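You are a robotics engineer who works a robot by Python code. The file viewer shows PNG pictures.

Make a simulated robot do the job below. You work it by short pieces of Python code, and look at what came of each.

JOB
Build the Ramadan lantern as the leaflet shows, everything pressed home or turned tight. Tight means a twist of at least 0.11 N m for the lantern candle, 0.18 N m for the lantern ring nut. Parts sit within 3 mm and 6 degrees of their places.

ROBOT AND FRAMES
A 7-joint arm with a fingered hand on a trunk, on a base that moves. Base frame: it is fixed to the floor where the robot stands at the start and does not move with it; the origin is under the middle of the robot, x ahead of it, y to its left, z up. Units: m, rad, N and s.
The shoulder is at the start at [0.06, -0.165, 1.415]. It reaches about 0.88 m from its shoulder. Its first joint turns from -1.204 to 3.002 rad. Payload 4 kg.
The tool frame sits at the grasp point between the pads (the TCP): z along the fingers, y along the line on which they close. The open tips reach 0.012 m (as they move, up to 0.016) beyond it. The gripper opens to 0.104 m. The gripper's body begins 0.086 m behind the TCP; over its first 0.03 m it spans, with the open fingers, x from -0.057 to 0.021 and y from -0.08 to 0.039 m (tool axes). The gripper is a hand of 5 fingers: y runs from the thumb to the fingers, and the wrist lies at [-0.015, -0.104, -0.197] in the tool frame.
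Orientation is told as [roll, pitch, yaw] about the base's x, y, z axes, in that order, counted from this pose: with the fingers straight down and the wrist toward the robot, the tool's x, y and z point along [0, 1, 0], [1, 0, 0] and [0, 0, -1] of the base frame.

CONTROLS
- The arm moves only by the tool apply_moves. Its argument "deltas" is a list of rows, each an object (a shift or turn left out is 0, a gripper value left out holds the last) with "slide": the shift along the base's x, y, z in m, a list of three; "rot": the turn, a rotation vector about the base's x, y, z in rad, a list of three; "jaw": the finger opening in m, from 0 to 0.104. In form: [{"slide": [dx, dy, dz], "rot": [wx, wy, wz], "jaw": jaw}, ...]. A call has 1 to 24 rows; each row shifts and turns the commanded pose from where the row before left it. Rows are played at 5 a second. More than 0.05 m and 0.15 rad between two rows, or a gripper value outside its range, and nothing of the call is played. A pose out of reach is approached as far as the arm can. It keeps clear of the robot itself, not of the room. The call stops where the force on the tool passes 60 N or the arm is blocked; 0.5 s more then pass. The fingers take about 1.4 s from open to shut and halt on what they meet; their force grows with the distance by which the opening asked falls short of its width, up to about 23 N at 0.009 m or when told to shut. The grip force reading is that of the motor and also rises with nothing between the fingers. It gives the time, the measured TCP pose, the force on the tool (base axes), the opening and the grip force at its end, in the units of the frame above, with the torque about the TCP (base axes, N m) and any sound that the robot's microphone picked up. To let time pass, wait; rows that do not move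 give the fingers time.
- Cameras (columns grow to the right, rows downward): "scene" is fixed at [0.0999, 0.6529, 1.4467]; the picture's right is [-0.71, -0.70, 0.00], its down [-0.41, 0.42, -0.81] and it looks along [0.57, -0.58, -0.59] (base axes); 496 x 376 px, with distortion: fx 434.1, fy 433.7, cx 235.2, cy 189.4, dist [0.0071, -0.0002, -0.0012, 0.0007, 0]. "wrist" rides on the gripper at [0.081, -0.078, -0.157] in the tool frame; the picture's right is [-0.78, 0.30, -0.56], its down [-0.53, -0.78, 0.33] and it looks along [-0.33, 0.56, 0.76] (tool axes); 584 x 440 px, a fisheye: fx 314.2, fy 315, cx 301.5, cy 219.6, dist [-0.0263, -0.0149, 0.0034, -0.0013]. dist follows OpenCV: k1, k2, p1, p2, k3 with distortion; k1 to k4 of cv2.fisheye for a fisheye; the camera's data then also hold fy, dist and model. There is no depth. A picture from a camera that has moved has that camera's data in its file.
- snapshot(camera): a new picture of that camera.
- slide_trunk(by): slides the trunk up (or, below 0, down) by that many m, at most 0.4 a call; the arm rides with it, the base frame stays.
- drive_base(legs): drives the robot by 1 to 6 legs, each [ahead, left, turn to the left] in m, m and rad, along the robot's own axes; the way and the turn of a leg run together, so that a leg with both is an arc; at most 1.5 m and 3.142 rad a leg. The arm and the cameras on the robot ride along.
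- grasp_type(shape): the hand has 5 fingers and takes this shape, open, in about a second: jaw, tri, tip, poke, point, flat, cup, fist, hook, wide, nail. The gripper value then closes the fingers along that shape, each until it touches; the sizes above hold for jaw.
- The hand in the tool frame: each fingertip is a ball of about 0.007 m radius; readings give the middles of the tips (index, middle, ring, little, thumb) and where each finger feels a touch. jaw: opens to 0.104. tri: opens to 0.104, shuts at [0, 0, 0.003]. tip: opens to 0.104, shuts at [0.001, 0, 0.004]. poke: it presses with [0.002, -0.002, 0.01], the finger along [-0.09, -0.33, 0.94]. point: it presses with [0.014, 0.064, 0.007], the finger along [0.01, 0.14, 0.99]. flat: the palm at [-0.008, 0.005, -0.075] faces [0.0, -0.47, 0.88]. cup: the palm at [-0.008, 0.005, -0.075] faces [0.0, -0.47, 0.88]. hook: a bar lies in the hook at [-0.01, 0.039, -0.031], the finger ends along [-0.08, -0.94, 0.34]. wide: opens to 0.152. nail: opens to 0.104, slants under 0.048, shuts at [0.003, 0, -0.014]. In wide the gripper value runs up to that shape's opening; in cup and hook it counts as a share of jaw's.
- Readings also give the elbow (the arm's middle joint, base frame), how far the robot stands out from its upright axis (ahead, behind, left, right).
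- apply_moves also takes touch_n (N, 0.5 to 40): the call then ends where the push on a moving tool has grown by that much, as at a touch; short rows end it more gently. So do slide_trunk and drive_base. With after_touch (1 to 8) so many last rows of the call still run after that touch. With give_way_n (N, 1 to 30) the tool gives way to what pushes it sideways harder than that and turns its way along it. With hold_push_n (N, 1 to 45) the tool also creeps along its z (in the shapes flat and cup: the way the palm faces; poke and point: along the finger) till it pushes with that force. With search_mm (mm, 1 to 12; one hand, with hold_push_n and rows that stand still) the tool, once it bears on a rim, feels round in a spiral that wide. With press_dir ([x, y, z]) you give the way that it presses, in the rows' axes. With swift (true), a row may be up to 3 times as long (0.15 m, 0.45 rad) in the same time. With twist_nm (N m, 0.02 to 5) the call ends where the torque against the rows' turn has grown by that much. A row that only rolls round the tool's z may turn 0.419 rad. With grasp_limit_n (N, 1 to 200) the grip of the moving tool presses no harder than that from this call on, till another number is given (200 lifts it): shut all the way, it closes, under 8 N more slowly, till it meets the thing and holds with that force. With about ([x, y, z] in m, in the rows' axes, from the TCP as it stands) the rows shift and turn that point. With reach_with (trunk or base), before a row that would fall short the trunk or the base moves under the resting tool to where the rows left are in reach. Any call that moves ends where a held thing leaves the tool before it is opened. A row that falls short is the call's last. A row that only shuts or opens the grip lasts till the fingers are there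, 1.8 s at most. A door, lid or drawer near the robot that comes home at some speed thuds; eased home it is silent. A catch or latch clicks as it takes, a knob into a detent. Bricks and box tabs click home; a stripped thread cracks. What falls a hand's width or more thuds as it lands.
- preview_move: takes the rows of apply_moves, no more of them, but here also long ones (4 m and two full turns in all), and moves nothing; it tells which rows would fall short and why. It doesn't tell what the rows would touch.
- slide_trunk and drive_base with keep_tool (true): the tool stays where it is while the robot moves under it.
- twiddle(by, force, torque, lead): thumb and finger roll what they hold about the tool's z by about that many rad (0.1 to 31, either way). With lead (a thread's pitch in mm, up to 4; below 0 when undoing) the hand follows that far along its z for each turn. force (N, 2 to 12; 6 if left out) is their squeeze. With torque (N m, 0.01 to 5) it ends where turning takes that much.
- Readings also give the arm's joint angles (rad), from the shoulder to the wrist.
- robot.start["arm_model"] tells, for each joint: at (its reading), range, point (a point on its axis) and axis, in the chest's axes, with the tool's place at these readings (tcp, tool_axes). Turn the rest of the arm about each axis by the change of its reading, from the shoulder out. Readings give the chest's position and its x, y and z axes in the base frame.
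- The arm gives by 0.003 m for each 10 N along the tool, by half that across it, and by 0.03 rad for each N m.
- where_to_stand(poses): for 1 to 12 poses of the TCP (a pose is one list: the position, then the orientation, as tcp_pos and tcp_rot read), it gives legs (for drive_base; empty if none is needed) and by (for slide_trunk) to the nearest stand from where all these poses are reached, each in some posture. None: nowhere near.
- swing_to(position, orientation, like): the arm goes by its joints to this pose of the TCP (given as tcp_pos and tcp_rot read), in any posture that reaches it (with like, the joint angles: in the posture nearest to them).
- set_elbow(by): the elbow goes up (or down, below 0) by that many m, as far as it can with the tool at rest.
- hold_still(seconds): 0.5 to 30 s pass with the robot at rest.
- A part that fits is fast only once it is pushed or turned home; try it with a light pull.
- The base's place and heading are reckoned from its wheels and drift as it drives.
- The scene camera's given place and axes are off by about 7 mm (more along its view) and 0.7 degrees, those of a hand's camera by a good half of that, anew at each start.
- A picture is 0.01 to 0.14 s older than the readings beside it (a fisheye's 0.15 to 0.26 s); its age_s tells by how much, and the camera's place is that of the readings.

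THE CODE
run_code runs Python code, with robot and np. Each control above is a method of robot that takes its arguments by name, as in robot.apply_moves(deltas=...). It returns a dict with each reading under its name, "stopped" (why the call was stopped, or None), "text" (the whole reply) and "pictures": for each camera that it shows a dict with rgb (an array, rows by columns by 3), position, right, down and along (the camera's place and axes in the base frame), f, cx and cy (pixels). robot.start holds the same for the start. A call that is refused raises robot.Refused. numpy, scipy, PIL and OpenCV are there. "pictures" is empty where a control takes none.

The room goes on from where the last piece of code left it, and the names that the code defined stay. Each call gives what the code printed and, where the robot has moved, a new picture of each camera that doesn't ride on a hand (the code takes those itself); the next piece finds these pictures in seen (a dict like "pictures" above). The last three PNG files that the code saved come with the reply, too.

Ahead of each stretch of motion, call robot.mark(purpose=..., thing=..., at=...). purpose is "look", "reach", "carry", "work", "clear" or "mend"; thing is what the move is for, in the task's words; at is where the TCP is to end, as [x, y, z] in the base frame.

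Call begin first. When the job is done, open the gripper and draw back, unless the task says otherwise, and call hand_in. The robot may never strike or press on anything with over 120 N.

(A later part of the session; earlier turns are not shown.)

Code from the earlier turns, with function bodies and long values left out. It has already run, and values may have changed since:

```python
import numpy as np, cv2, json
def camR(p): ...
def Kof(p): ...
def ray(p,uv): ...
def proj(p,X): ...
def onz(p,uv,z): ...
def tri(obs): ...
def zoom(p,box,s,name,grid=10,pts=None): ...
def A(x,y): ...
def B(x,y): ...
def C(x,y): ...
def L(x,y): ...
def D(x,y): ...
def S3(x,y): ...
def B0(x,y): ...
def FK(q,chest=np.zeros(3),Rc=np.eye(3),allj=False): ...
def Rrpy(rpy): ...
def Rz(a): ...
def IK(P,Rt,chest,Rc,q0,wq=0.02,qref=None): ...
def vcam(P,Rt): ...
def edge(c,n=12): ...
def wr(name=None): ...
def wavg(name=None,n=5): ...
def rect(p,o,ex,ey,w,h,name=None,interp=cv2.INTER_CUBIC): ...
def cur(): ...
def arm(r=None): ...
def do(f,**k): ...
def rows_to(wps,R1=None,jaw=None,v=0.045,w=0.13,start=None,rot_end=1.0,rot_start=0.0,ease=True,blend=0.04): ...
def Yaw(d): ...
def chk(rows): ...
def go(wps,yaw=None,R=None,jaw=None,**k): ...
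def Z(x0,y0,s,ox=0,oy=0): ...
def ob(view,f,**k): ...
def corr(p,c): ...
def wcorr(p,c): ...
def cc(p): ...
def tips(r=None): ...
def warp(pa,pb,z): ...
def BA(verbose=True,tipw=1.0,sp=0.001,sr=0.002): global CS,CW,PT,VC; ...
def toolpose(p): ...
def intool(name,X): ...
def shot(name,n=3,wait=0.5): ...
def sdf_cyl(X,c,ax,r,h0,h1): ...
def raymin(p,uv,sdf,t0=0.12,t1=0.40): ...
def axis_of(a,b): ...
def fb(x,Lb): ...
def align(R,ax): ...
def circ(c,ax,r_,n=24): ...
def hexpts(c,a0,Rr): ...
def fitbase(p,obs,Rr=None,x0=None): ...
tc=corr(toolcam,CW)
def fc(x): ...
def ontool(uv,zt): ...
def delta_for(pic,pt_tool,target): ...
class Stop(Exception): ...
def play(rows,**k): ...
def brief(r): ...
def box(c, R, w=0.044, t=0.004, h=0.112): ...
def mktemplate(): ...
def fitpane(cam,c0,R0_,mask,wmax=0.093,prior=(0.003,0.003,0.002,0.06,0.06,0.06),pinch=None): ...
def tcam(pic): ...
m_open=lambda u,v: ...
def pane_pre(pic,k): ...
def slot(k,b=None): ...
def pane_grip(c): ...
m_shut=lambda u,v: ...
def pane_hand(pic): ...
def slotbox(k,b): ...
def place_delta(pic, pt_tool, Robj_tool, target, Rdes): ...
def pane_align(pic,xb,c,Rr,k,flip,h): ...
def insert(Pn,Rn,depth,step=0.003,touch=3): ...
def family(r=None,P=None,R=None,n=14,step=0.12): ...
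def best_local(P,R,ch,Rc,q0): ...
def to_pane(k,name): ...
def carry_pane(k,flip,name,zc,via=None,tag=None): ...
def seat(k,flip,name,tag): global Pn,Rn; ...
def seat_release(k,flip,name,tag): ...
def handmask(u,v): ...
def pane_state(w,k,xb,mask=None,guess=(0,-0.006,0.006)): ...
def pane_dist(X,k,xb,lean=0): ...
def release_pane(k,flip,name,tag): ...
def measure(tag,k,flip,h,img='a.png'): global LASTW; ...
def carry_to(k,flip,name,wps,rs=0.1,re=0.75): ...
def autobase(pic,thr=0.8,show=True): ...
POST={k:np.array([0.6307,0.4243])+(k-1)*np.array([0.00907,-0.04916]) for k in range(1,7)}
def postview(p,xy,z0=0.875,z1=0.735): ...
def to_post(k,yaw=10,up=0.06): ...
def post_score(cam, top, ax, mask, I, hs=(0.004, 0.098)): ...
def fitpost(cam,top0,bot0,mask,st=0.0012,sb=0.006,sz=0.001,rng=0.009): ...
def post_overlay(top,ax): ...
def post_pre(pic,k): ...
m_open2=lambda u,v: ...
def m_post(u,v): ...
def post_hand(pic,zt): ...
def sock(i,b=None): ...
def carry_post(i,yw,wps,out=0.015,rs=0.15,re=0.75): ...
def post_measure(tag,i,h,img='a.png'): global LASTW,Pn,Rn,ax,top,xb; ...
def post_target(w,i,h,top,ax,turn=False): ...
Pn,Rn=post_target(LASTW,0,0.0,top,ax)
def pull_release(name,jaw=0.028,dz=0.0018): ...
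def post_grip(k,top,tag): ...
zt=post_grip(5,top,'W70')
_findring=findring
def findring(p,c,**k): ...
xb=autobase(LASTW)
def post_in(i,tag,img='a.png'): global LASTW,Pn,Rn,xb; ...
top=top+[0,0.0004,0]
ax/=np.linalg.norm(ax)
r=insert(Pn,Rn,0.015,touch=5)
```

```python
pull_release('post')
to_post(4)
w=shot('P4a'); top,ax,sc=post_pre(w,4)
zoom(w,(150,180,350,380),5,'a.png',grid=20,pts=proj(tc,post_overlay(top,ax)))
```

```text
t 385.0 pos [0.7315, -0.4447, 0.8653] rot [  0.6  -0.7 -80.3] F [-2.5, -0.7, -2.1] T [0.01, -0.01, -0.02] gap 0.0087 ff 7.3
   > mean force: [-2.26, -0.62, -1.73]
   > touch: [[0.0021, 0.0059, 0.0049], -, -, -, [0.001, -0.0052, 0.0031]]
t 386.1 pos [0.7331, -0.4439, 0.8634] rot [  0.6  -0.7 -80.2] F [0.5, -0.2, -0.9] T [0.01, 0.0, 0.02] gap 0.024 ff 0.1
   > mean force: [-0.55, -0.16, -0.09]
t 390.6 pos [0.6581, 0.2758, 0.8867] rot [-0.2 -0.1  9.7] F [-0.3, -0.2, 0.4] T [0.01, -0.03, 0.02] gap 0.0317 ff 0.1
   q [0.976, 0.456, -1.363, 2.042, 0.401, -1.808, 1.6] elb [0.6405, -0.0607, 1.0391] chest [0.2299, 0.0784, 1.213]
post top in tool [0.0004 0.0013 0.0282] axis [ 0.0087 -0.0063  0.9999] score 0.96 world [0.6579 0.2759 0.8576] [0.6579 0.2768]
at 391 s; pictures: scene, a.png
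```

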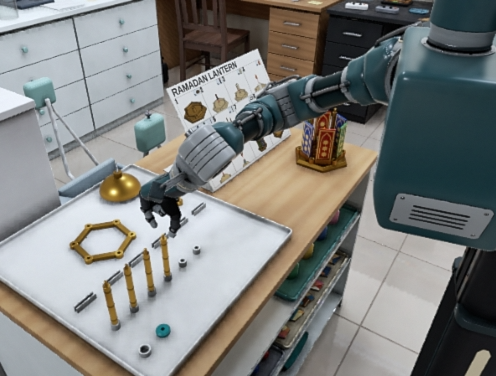

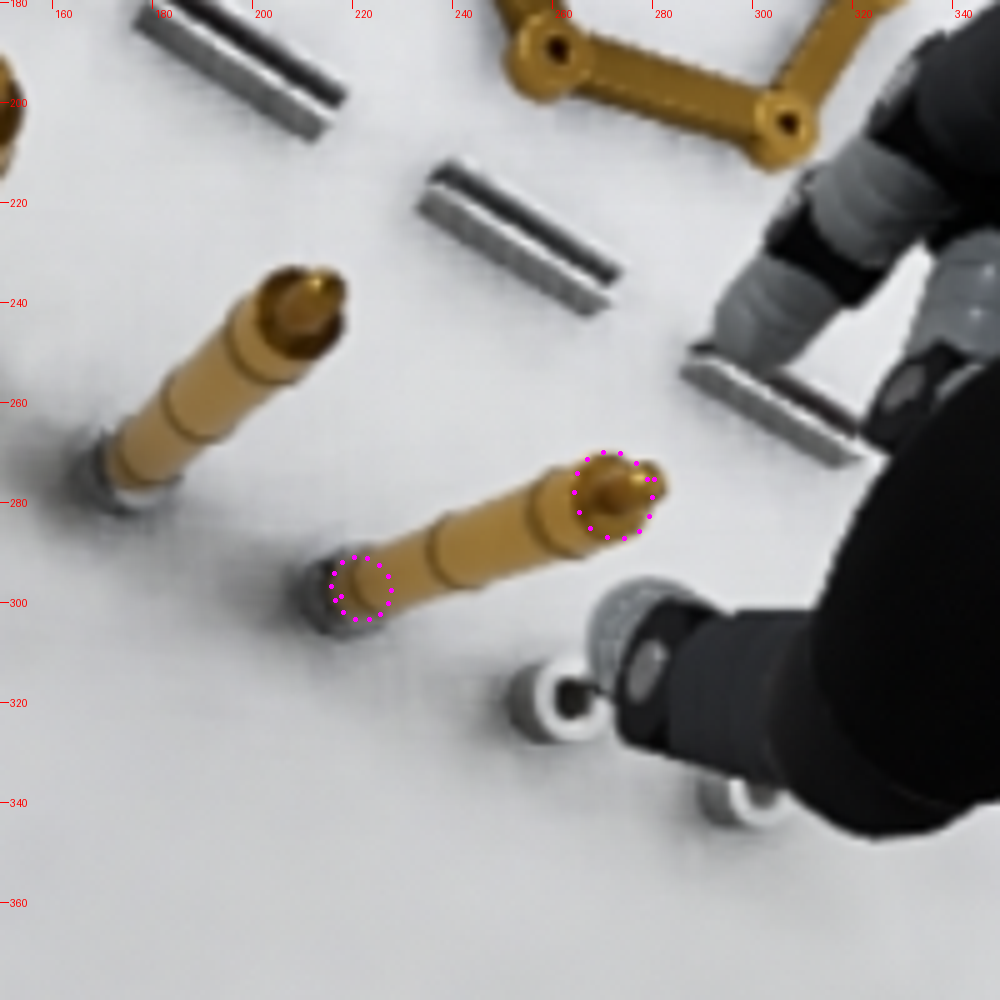

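```python
zt=post_grip(4,top,'P4b')
P,R=cur()
carry_post(2,39.6,lambda e:[[P[0],P[1],0.91],[0.76,-0.03,0.975],[0.69,-0.28,1.005],[e[0],e[1],1.005]],out=0.02)
post_measure('P4c',2,0.004)
```

```text
t 392.3 pos [0.6585, 0.2767, 0.8537] rot [-0.2 -0.1  9.7] F [-0.1, 0.2, -0.1] T [0.0, -0.03, 0.0] gap 0.0229 ff 0.1
at grip: top [-0.0017 -0.0009 -0.0039] axis [ 0.016  -0.0066  0.9999] score 1.00
t 394.5 pos [0.6592, 0.2759, 0.8532] rot [-0.2 -0.1  9.7] F [0.3, 0.2, -0.1] T [-0.01, -0.01, -0.02] gap 0.0075 ff 8.6
   > mean force: [0.22, -0.01, 0.24]
   > touch: [[0.0021, 0.0076, 0.0037], -, -, -, [0.0025, -0.0058, 0.0036]]
   tips [[0.0012, 0.011, 0.0035], [-0.0082, -0.003, -0.0532], [-0.0248, -0.0064, -0.0607], [-0.036, -0.008, -0.0669], [0.0003, -0.0104, 0.003]]
t 399.3 pos [0.6565, -0.4343, 0.8887] rot [ 0.2 -1.9 39.7] F [0.6, 1.1, 0.0] T [0.02, 0.0, -0.01] gap 0.0079 ff 8.3
   > touch: [[0.0021, 0.0067, 0.0038], -, -, -, [0.0015, -0.0061, 0.0023]]
   q [1.606, 2.168, -1.967, 1.379, 2.347, -0.976, -1.414] elb [0.3044, -0.3849, 1.1983] chest [0.2271, 0.0734, 1.2119]
   tips [[0.0012, 0.011, 0.0035], [-0.0079, -0.0028, -0.0589], [-0.0257, -0.0036, -0.0651], [-0.0367, -0.0052, -0.0707], [0.0003, -0.0104, 0.003]]
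base [ 0.723  -0.3786  0.7687] -20.42 scores [0.24, 0.59, 0.9, 0.92, 0.69, 0.86] maxres 0.09
post top [ 0.0017  0.001  -0.0039] axis [-0.0064 -0.0253  0.9997] tip [ 0.001  -0.0018  0.1081] score 0.78 pinch [0.0007 0.0003 0.0033]
move [ 0.0159  0.0127 -0.007 ] turn [-0.2  0.4 -0. ] tip off [-0.0151 -0.0123  0.011 ]
at 400 s; pictures: scene, a.png
```

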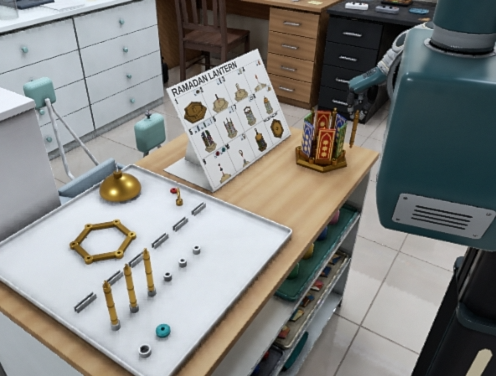

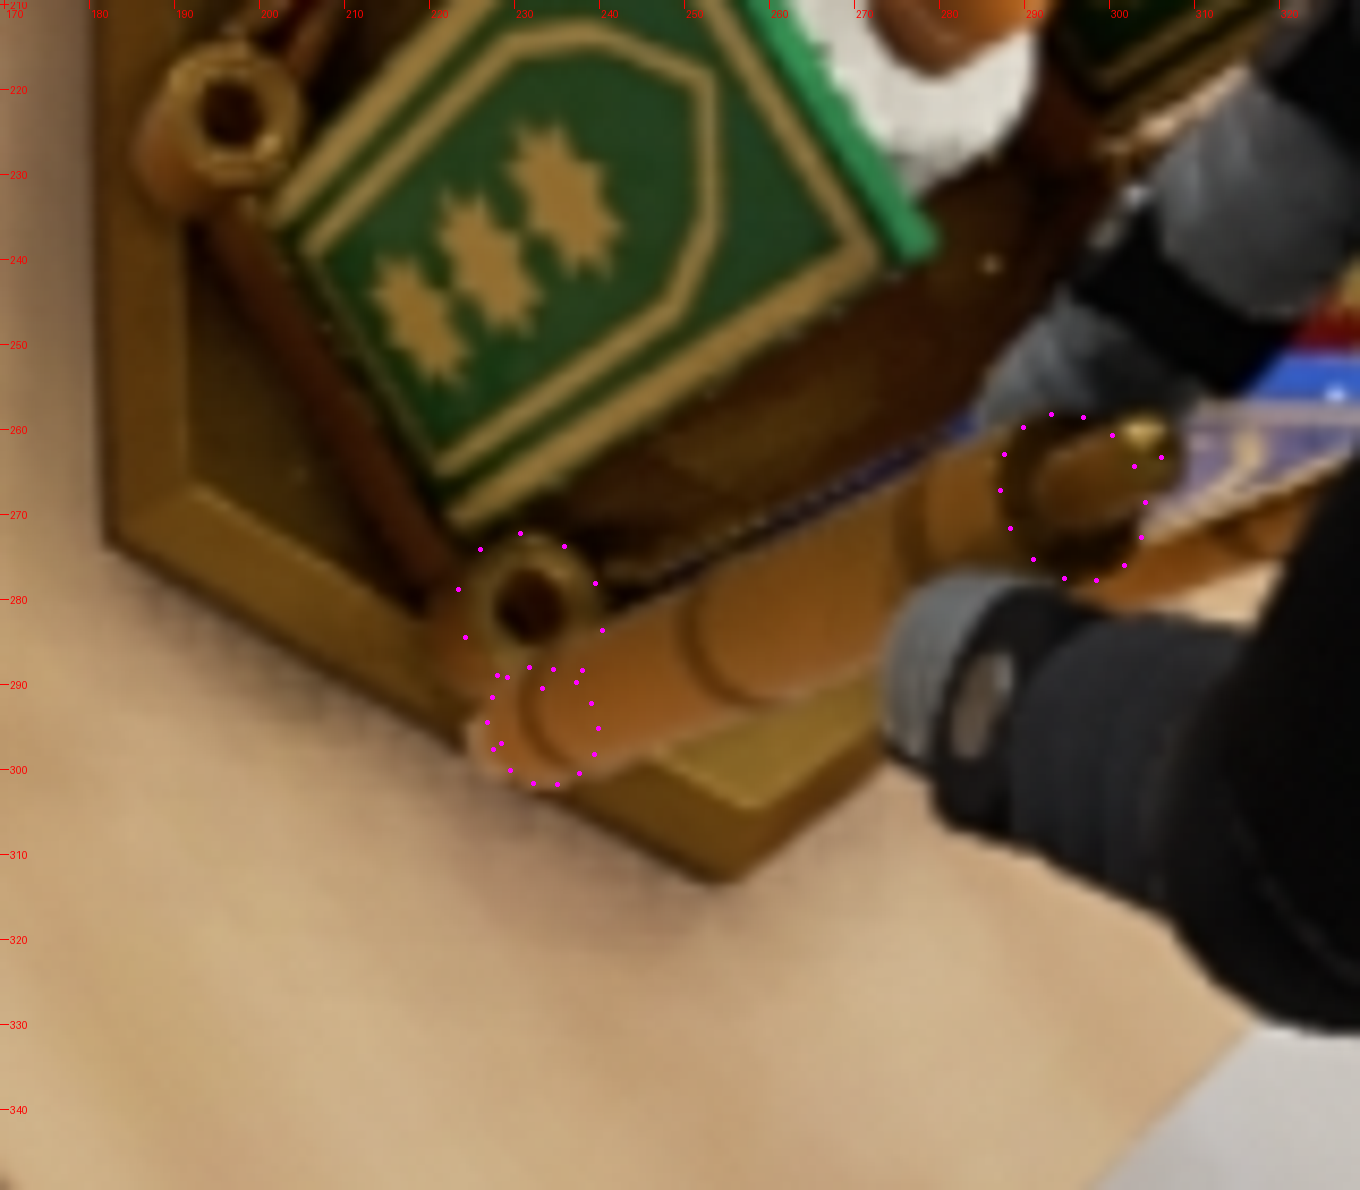

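```python
post_in(2,'P4d')
```

```text
move [ 0.0159  0.0127 -0.007 ]
t 401.0 pos [0.6716, -0.4241, 0.882] rot [ 0.2 -1.5 39.6] F [-0.7, 0.8, -0.5] T [-0.02, 0.03, -0.04] gap 0.0079 ff 8.2
   > touch: [[0.0011, 0.0059, 0.0039], -, -, -, [0.003, -0.0059, 0.0032]]
base [ 0.7223 -0.3778  0.7687] -20.4 scores [0.47, 0.29, 0.38, 0.93, 0.69, 0.85] maxres 0.08
move [-0.0003  0.0016 -0.0048]
at 402 s; pictures: scene, a.png
```

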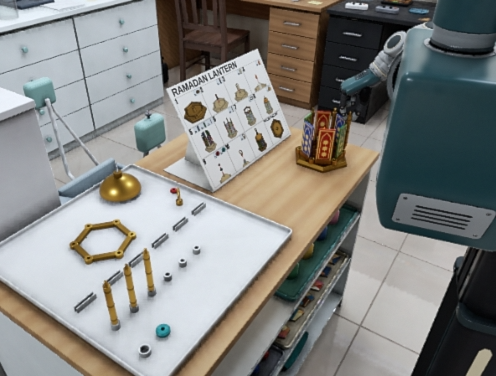

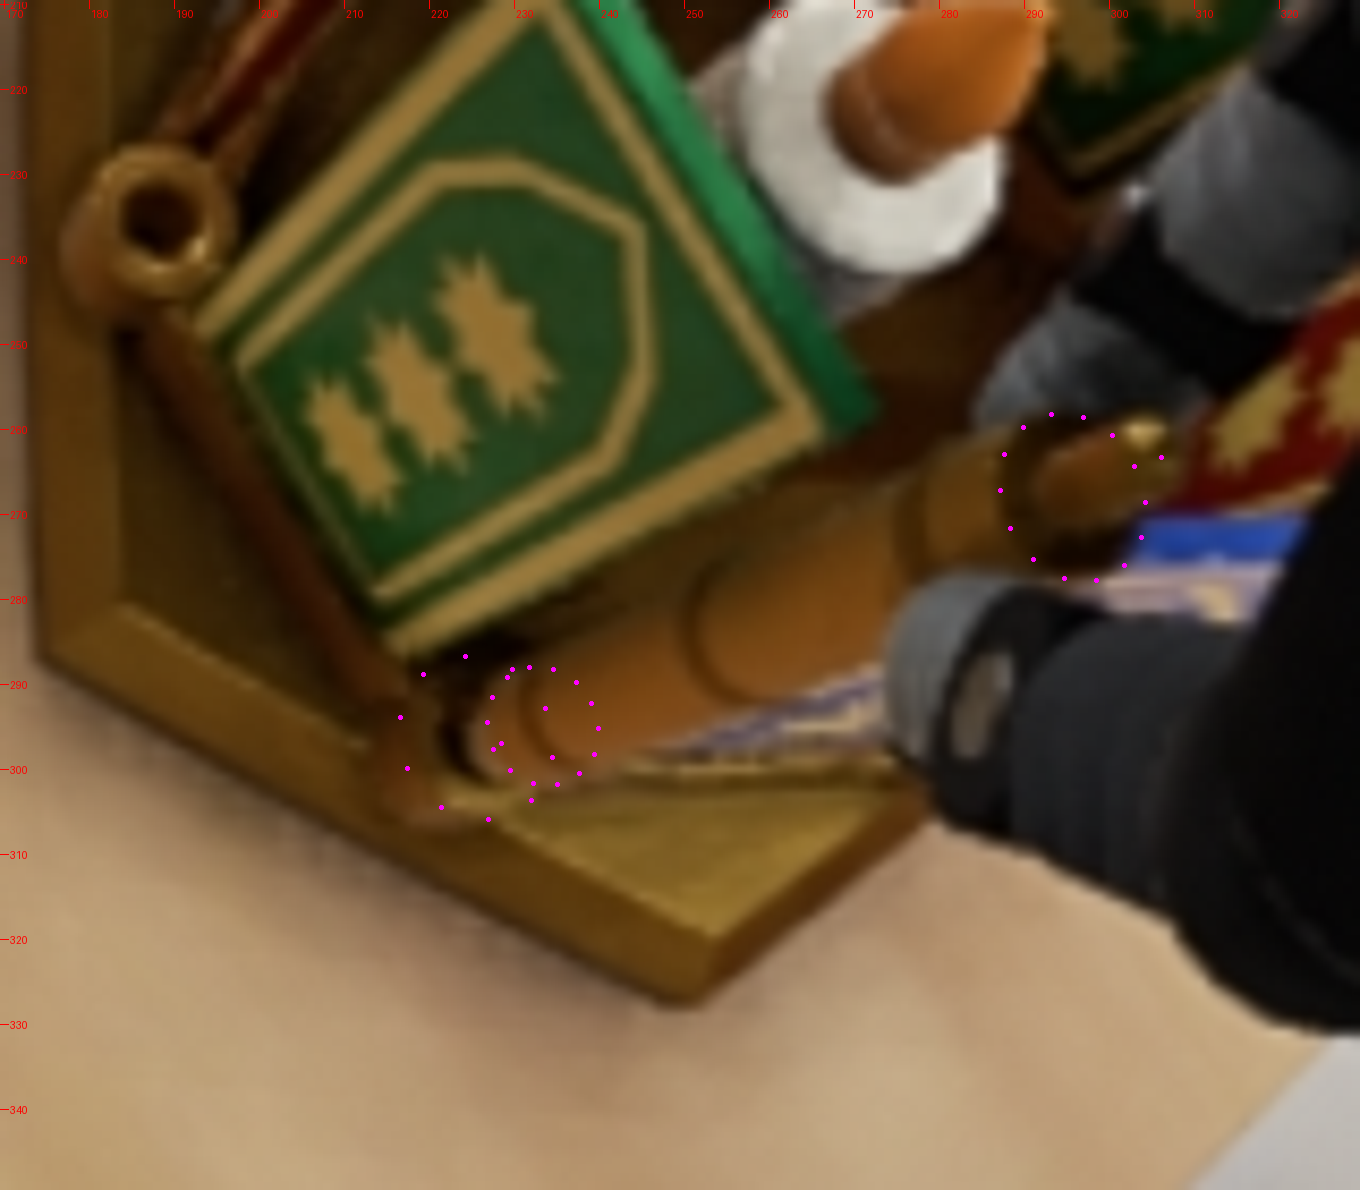

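```python
robot.mark(purpose='work',thing='post',at=(Pn+[0,0,-0.013]).tolist())
r=insert(Pn,Rn,0.015,touch=5)
```

```text
t 404.1 pos [0.6731, -0.4215, 0.8627] rot [ 0.1 -1.5 39.6] F [0.8, -1.1, 1.4] T [0.02, 0.03, 0.0] gap 0.0078 ff 8.4
   > touch: [[0.002, 0.0059, 0.0039], -, -, -, [0.0019, -0.0058, 0.0032]]
   > heard: snap
   > stopped in row 9: the force on the tool changed by as much as was asked; the commanded pose now lies on the row's line, as far along as the tool got
   depth below rim: 0.0146
at 404 s; pictures: scene
```

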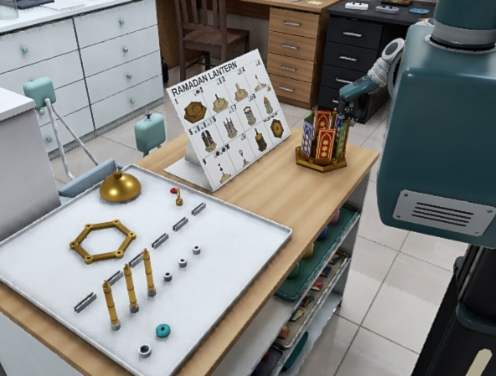

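```python
pull_release('post')
w=wavg('P4e',2)
zoom(w,(120,100,420,380),3.5,'b.png',grid=20)
to_post(3)
w=shot('P3a'); top,ax,sc=post_pre(w,3)
zoom(w,(150,180,350,380),5,'a.png',grid=20,pts=proj(tc,post_overlay(top,ax)))
```

```text
t 405.0 pos [0.6728, -0.4215, 0.8629] rot [ 0.1 -1.5 39.6] F [2.8, -2.7, -0.3] T [-0.01, -0.01, 0.01] gap 0.0078 ff 7.8
   > mean force: [2.2, -1.49, 0.07]
   > touch: [[0.0012, 0.0066, 0.0042], -, -, -, [0.0009, -0.0066, 0.0036]]
t 405.9 pos [0.673, -0.422, 0.8645] rot [ 0.1 -1.4 39.5] F [2.9, -2.4, -3.5] T [-0.02, -0.01, -0.01] gap 0.0074 ff 7.8
   > mean force: [2.64, -1.9, -3.4]
   > touch: [[0.002, 0.0072, 0.0041], -, -, -, [0.0015, -0.0059, 0.0035]]
t 407.7 pos [0.6732, -0.4195, 0.8657] rot [ 0.2 -1.5 39.6] F [0.5, -0.6, 0.7] T [0.0, 0.01, -0.02] gap 0.0278 ff 0.1
   > mean force: [0.21, -0.21, -0.06]
t 412.8 pos [0.6482, 0.3236, 0.8831] rot [-0.1  0.3 10. ] F [0.0, 0.9, -0.7] T [-0.01, 0.01, -0.03] gap 0.0305 ff 0.1
   q [1.103, 0.333, -1.496, 1.913, 0.489, -1.758, 1.709] elb [0.6513, -0.0105, 1.0687] chest [0.2291, 0.0772, 1.2157]
post top in tool [0.0015 0.0016 0.0258] axis [0.0053 0.     1.    ] score 0.97 world [0.6497 0.3257 0.8577] [0.6488 0.326 ]
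at 413 s; pictures: scene, b.png, a.png
```

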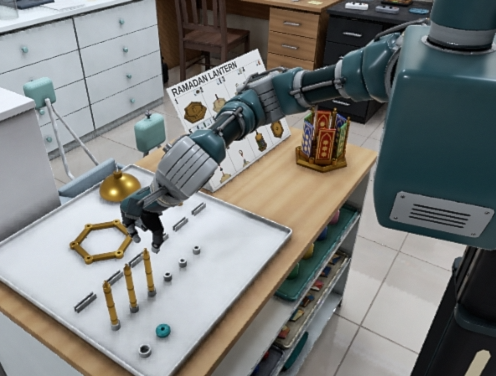

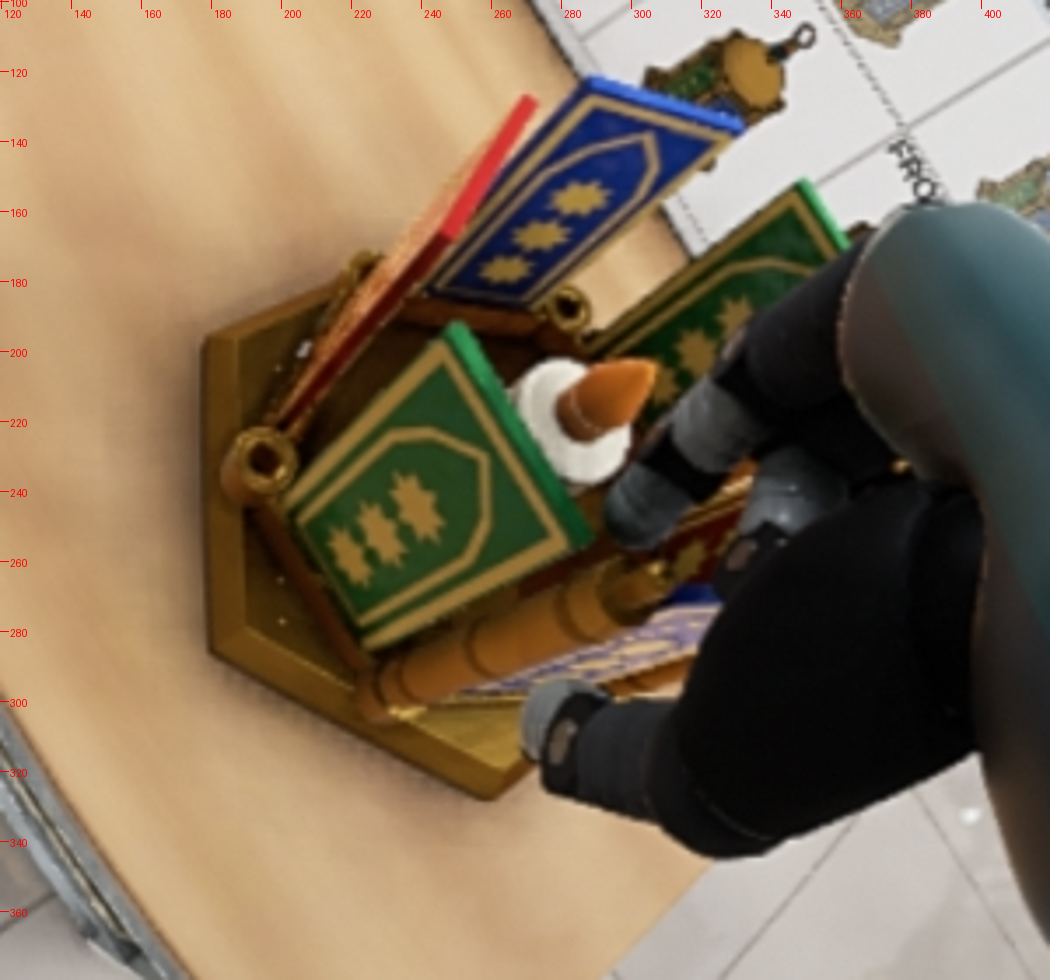

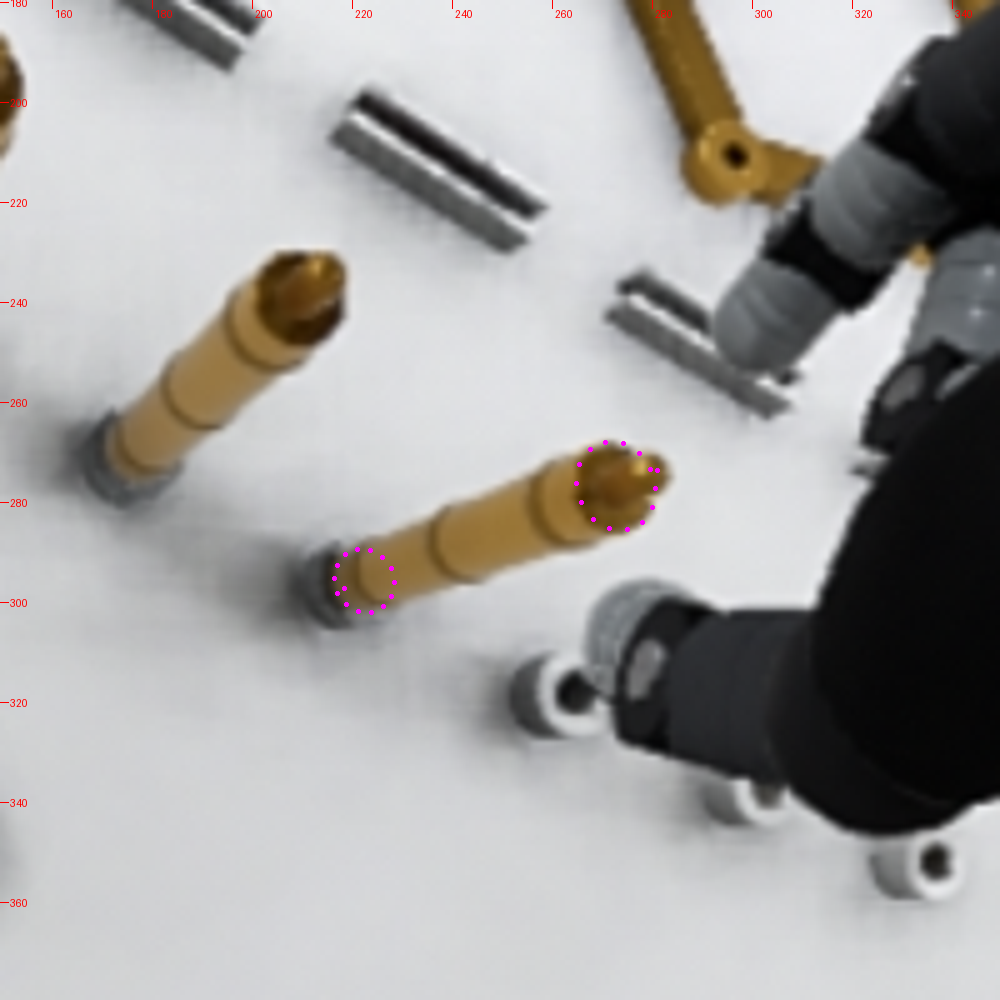

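```python
zt=post_grip(3,top,'P3b')
P,R=cur()
carry_post(3,-20.4,lambda e:[[P[0],P[1],0.91],[0.76,0.0,0.955],[0.69,-0.20,0.93],[e[0]+0.005,e[1]+0.04,0.905]],out=0.02)
post_measure('P3c',3,0.004)
```

```text
t 414.5 pos [0.6505, 0.3252, 0.8534] rot [-0.1  0.3 10. ] F [0.4, -0.3, 0.0] T [-0.02, -0.03, -0.02] gap 0.0256 ff 0.2
at grip: top [-0.0003  0.0003 -0.004 ] axis [ 0.0087 -0.0022  1.    ] score 1.05
t 417.1 pos [0.6497, 0.3238, 0.8531] rot [-0.1  0.3 10. ] F [-0.7, 0.0, -0.1] T [0.02, -0.01, 0.0] gap 0.0108 ff 7.0
   > mean force: [-0.2, -0.08, 0.05]
   > touch: [[0.002, 0.0061, 0.0043], -, -, -, [0.0016, -0.0065, 0.0025]]
   tips [[0.0004, 0.0103, 0.0039], [-0.0081, -0.0033, -0.0547], [-0.0248, -0.0062, -0.062], [-0.0362, -0.0071, -0.0676], [-0.0006, -0.013, 0.003]]
t 422.0 pos [0.6437, -0.3463, 0.8885] rot [ -0.1  -1.8 -20.4] F [0.4, -1.3, -0.1] T [-0.03, 0.01, -0.03] gap 0.0098 ff 8.5
   > touch: [[0.0034, 0.0057, 0.0035], -, -, -, [0.002, -0.0062, 0.0023]]
   q [0.965, 2.218, -1.819, 2.138, 0.346, -0.454, 1.663] elb [0.3194, -0.3716, 1.3178] chest [0.2282, 0.0745, 1.2138]
   tips [[0.0017, 0.0103, 0.0042], [-0.0078, -0.0022, -0.0585], [-0.0259, -0.0042, -0.0657], [-0.0372, -0.0056, -0.0714], [0.0016, -0.0119, 0.0025]]
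base [ 0.7241 -0.377   0.7687] -20.39 scores [0.42, 0.16, 0.6, 0.86, 0.95, 0.36] maxres 0.08
post top [ 0.0024  0.0008 -0.0041] axis [-0.0051 -0.0438  0.999 ] tip [ 0.0018 -0.0042  0.1078] score 0.76 pinch [ 0.0016 -0.0008  0.0033]
move [ 0.0162 -0.0104 -0.0082] turn [ 0.1 -0.8  0. ] tip off [-0.0178  0.0102  0.0122]
at 422 s; pictures: scene, a.png
```

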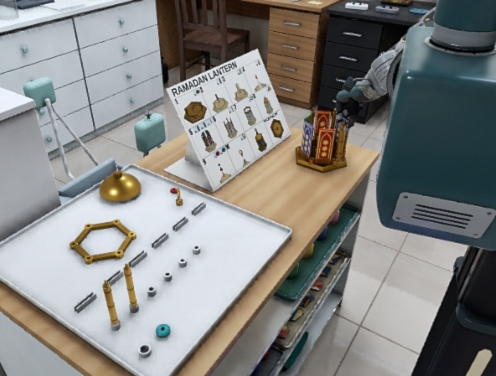

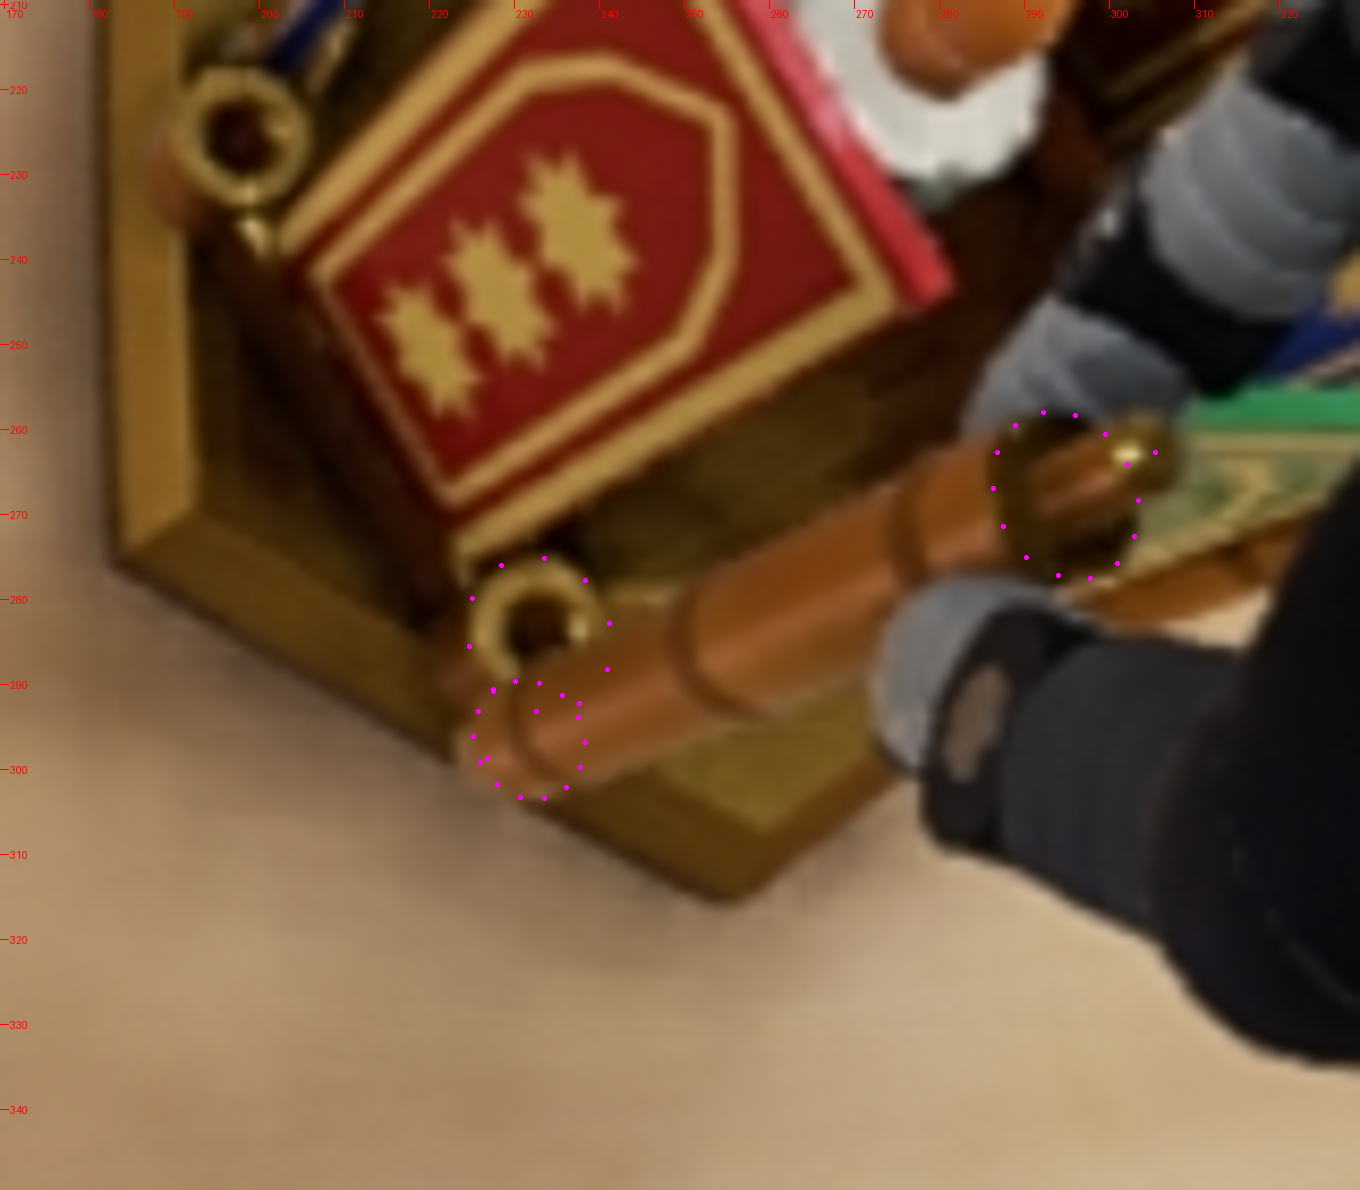

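```python
post_in(3,'P3d')
P,R=cur()
assert np.linalg.norm((Pn-P)[:2])<0.003
robot.mark(purpose='work',thing='post',at=(Pn+[0,0,-0.013]).tolist())
r=insert(Pn,Rn,0.015,touch=5)
```

```text
move [ 0.0162 -0.0104 -0.0082]
t 424.4 pos [0.6592, -0.3593, 0.8825] rot [  0.2  -2.3 -20.2] F [-0.9, 0.3, -0.3] T [-0.01, 0.01, 0.0] gap 0.0098 ff 8.1
   > touch: [[0.0029, 0.0063, 0.0035], -, -, -, [0.0017, -0.0059, 0.0022]]
base [ 0.7236 -0.377   0.7688] -20.38 scores [0.5, 0.47, 0.28, 0.71, 0.94, 0.38] maxres 0.0
move [ 0.0007  0.0009 -0.0049]
t 427.4 pos [0.6591, -0.3577, 0.8631] rot [  0.7  -2.7 -20.5] F [0.2, -1.8, 1.2] T [0.02, -0.01, -0.02] gap 0.0107 ff 8.4
   > touch: [[0.002, 0.0057, 0.0024], -, -, -, [0.0021, -0.006, 0.0017]]
   > heard: snap
   > stopped in row 9: the force on the tool changed by as much as was asked; the commanded pose now lies on the row's line, as far along as the tool got
   depth below rim: 0.0146
at 427 s; pictures: scene, a.png
```

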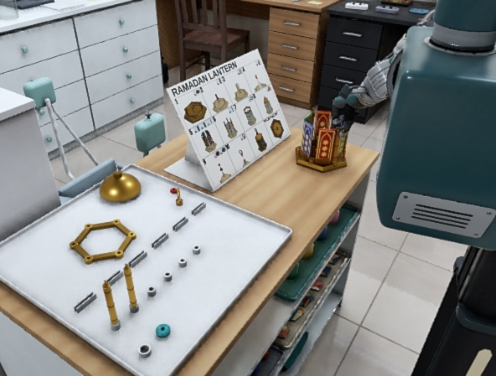

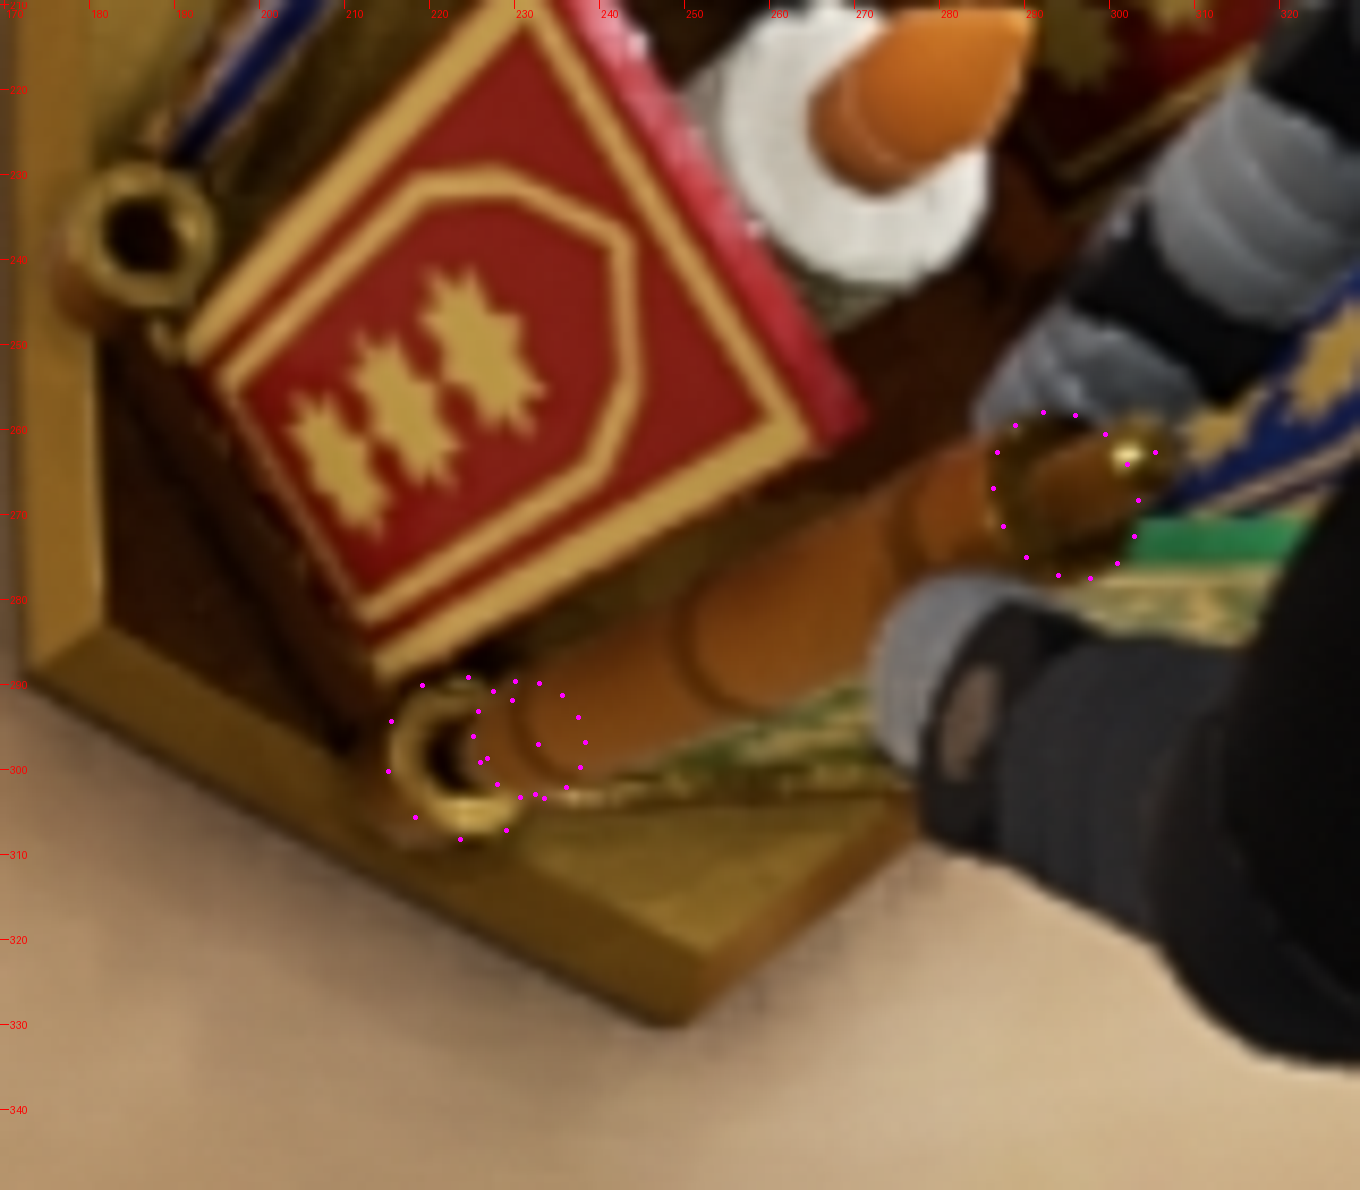

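```python
pull_release('post')
w=wavg('P3e',2)
zoom(w,(120,100,420,380),3.5,'b.png',grid=20)
to_post(2)
w=shot('P2a'); top,ax,sc=post_pre(w,2)
zoom(w,(150,180,350,380),5,'a.png',grid=20,pts=proj(tc,post_overlay(top,ax)))
```

```text
t 428.3 pos [0.6597, -0.3585, 0.8647] rot [  0.9  -2.6 -20.4] F [0.9, -0.8, -2.8] T [0.02, -0.01, 0.0] gap 0.0102 ff 7.6
   > mean force: [0.88, -1.62, -2.22]
   > touch: [[0.0016, 0.0065, 0.0042], -, -, -, [0.002, -0.0053, 0.003]]
t 429.4 pos [0.6595, -0.3557, 0.8642] rot [  0.9  -2.6 -20.3] F [-0.1, -0.6, 0.1] T [0.01, 0.01, -0.03] gap 0.0285 ff 0.0
   > mean force: [0.15, -0.79, -0.07]
t 434.9 pos [0.6394, 0.374, 0.8836] rot [-0.6  0.   9.7] F [-0.9, 0.2, -0.1] T [0.0, -0.02, -0.01] gap 0.0291 ff 0.1
   q [1.033, 0.166, -1.407, 1.756, 0.4, -1.808, 1.623] elb [0.6305, 0.0381, 1.0403] chest [0.2287, 0.0779, 1.2136]
post top in tool [0.0004 0.0011 0.0248] axis [ 0.0121 -0.0053  0.9999] score 0.99 world [0.6396 0.3737 0.8577] [0.6398 0.3751]
at 435 s; pictures: scene, b.png, a.png
```

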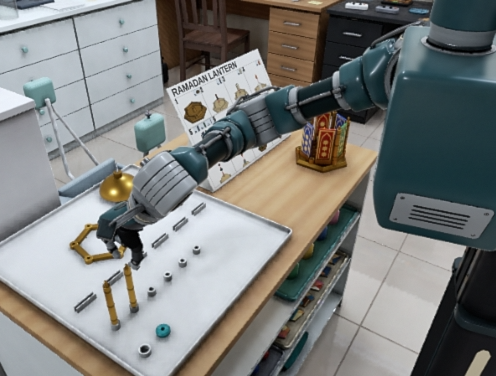

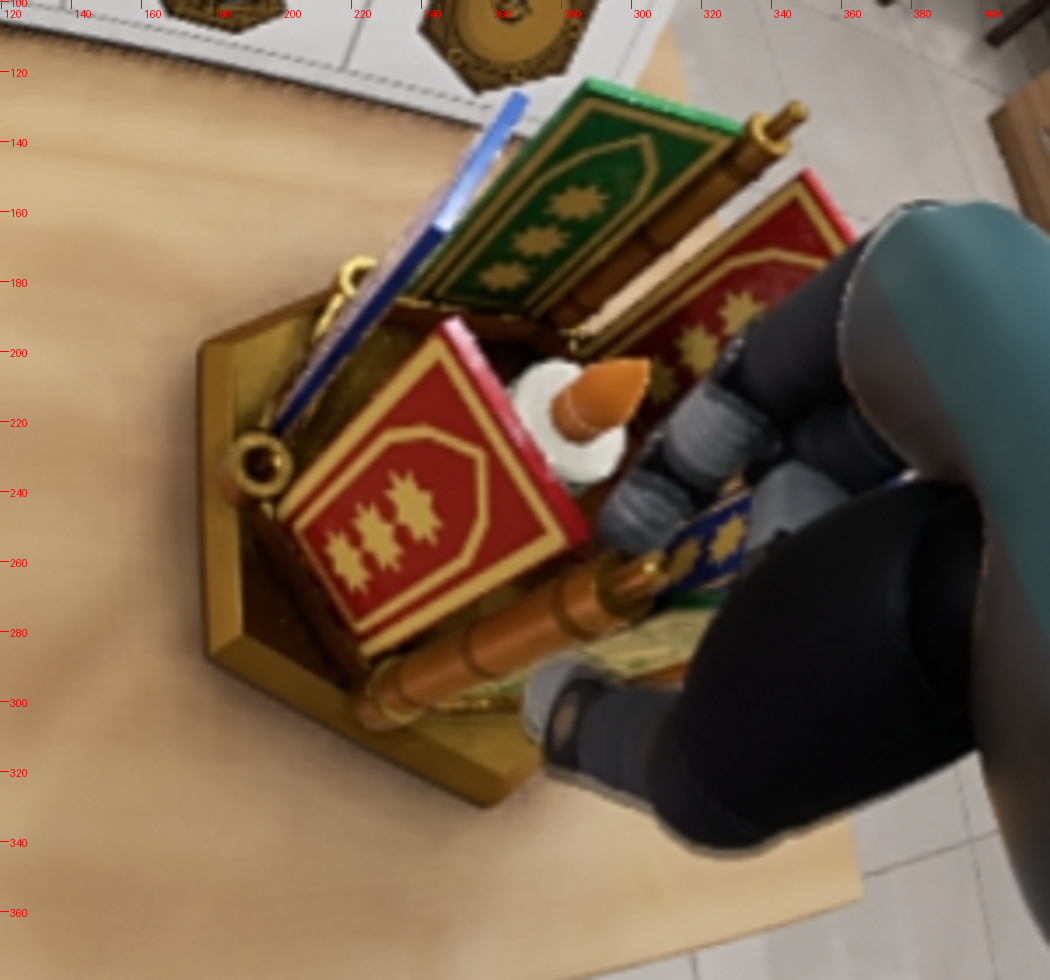

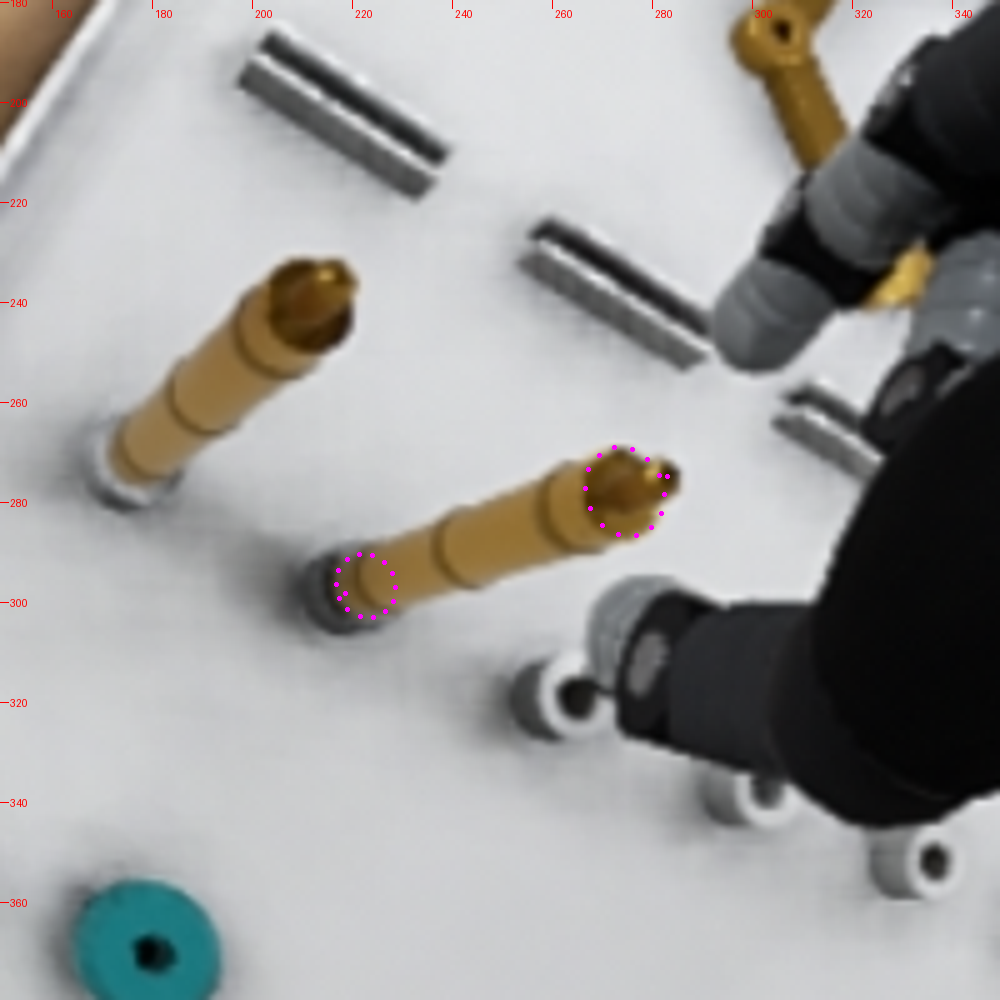

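```python
zt=post_grip(2,top,'P2b')
P,R=cur()
carry_post(4,-80.4,lambda e:[[P[0],P[1],0.91],[0.76,0.02,0.945],[0.735,-0.16,0.92],[e[0]+0.002,e[1]+0.03,0.90]],out=0.02,rs=0.2,re=0.9)
post_measure('P2c',4,0.004)
```

```text
t 436.6 pos [0.6413, 0.3741, 0.8554] rot [-0.6  0.   9.7] F [-0.5, 0.0, -0.3] T [0.01, -0.02, -0.03] gap 0.0234 ff 0.0
at grip: top [ 0.0013 -0.0013 -0.0037] axis [ 0.0134 -0.0025  0.9999] score 1.03
t 439.2 pos [0.6389, 0.3747, 0.8553] rot [-0.6  0.   9.7] F [-1.0, -0.1, -0.7] T [-0.02, -0.02, -0.03] gap 0.0069 ff 7.8
   > mean force: [0.0, -0.1, -0.03]
   > touch: [[0.0017, 0.0063, 0.004], -, -, -, [0.0024, -0.0073, 0.0025]]
   tips [[0.0018, 0.0098, 0.0029], [-0.0079, -0.0029, -0.0561], [-0.0249, -0.0057, -0.0631], [-0.0372, -0.0059, -0.069], [-0.0004, -0.0113, 0.003]]
t 444.1 pos [0.7081, -0.2919, 0.8878] rot [  0.1  -1.4 -80.2] F [-0.5, 0.1, 0.3] T [-0.01, 0.01, 0.0] gap 0.0066 ff 7.8
   > touch: [[0.0016, 0.0059, 0.0039], -, -, -, [0.0018, -0.0058, 0.0033]]
   q [0.623, 1.758, -1.175, 2.061, 0.908, -1.473, 2.375] elb [0.4689, -0.3626, 1.255] chest [0.2301, 0.0738, 1.2133]
   tips [[0.0018, 0.0098, 0.0029], [-0.008, -0.0024, -0.0591], [-0.0261, -0.0051, -0.0651], [-0.037, -0.0051, -0.0705], [0.001, -0.0118, 0.003]]
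base [ 0.7237 -0.3781  0.7689] -20.32 scores [0.46, 0.44, 0.18, 0.55, 0.9, 0.93] maxres 0.13
post top [ 0.0028 -0.0007 -0.0038] axis [-0.0103 -0.0207  0.9997] tip [ 0.0017 -0.003   0.1082] score 0.79 pinch [ 0.0014 -0.001   0.0029]
move [ 0.0003 -0.0223 -0.007 ] turn [ 0.3 -0.5 -0. ] tip off [-0.0012  0.0218  0.0109]
at 445 s; pictures: scene, a.png
```

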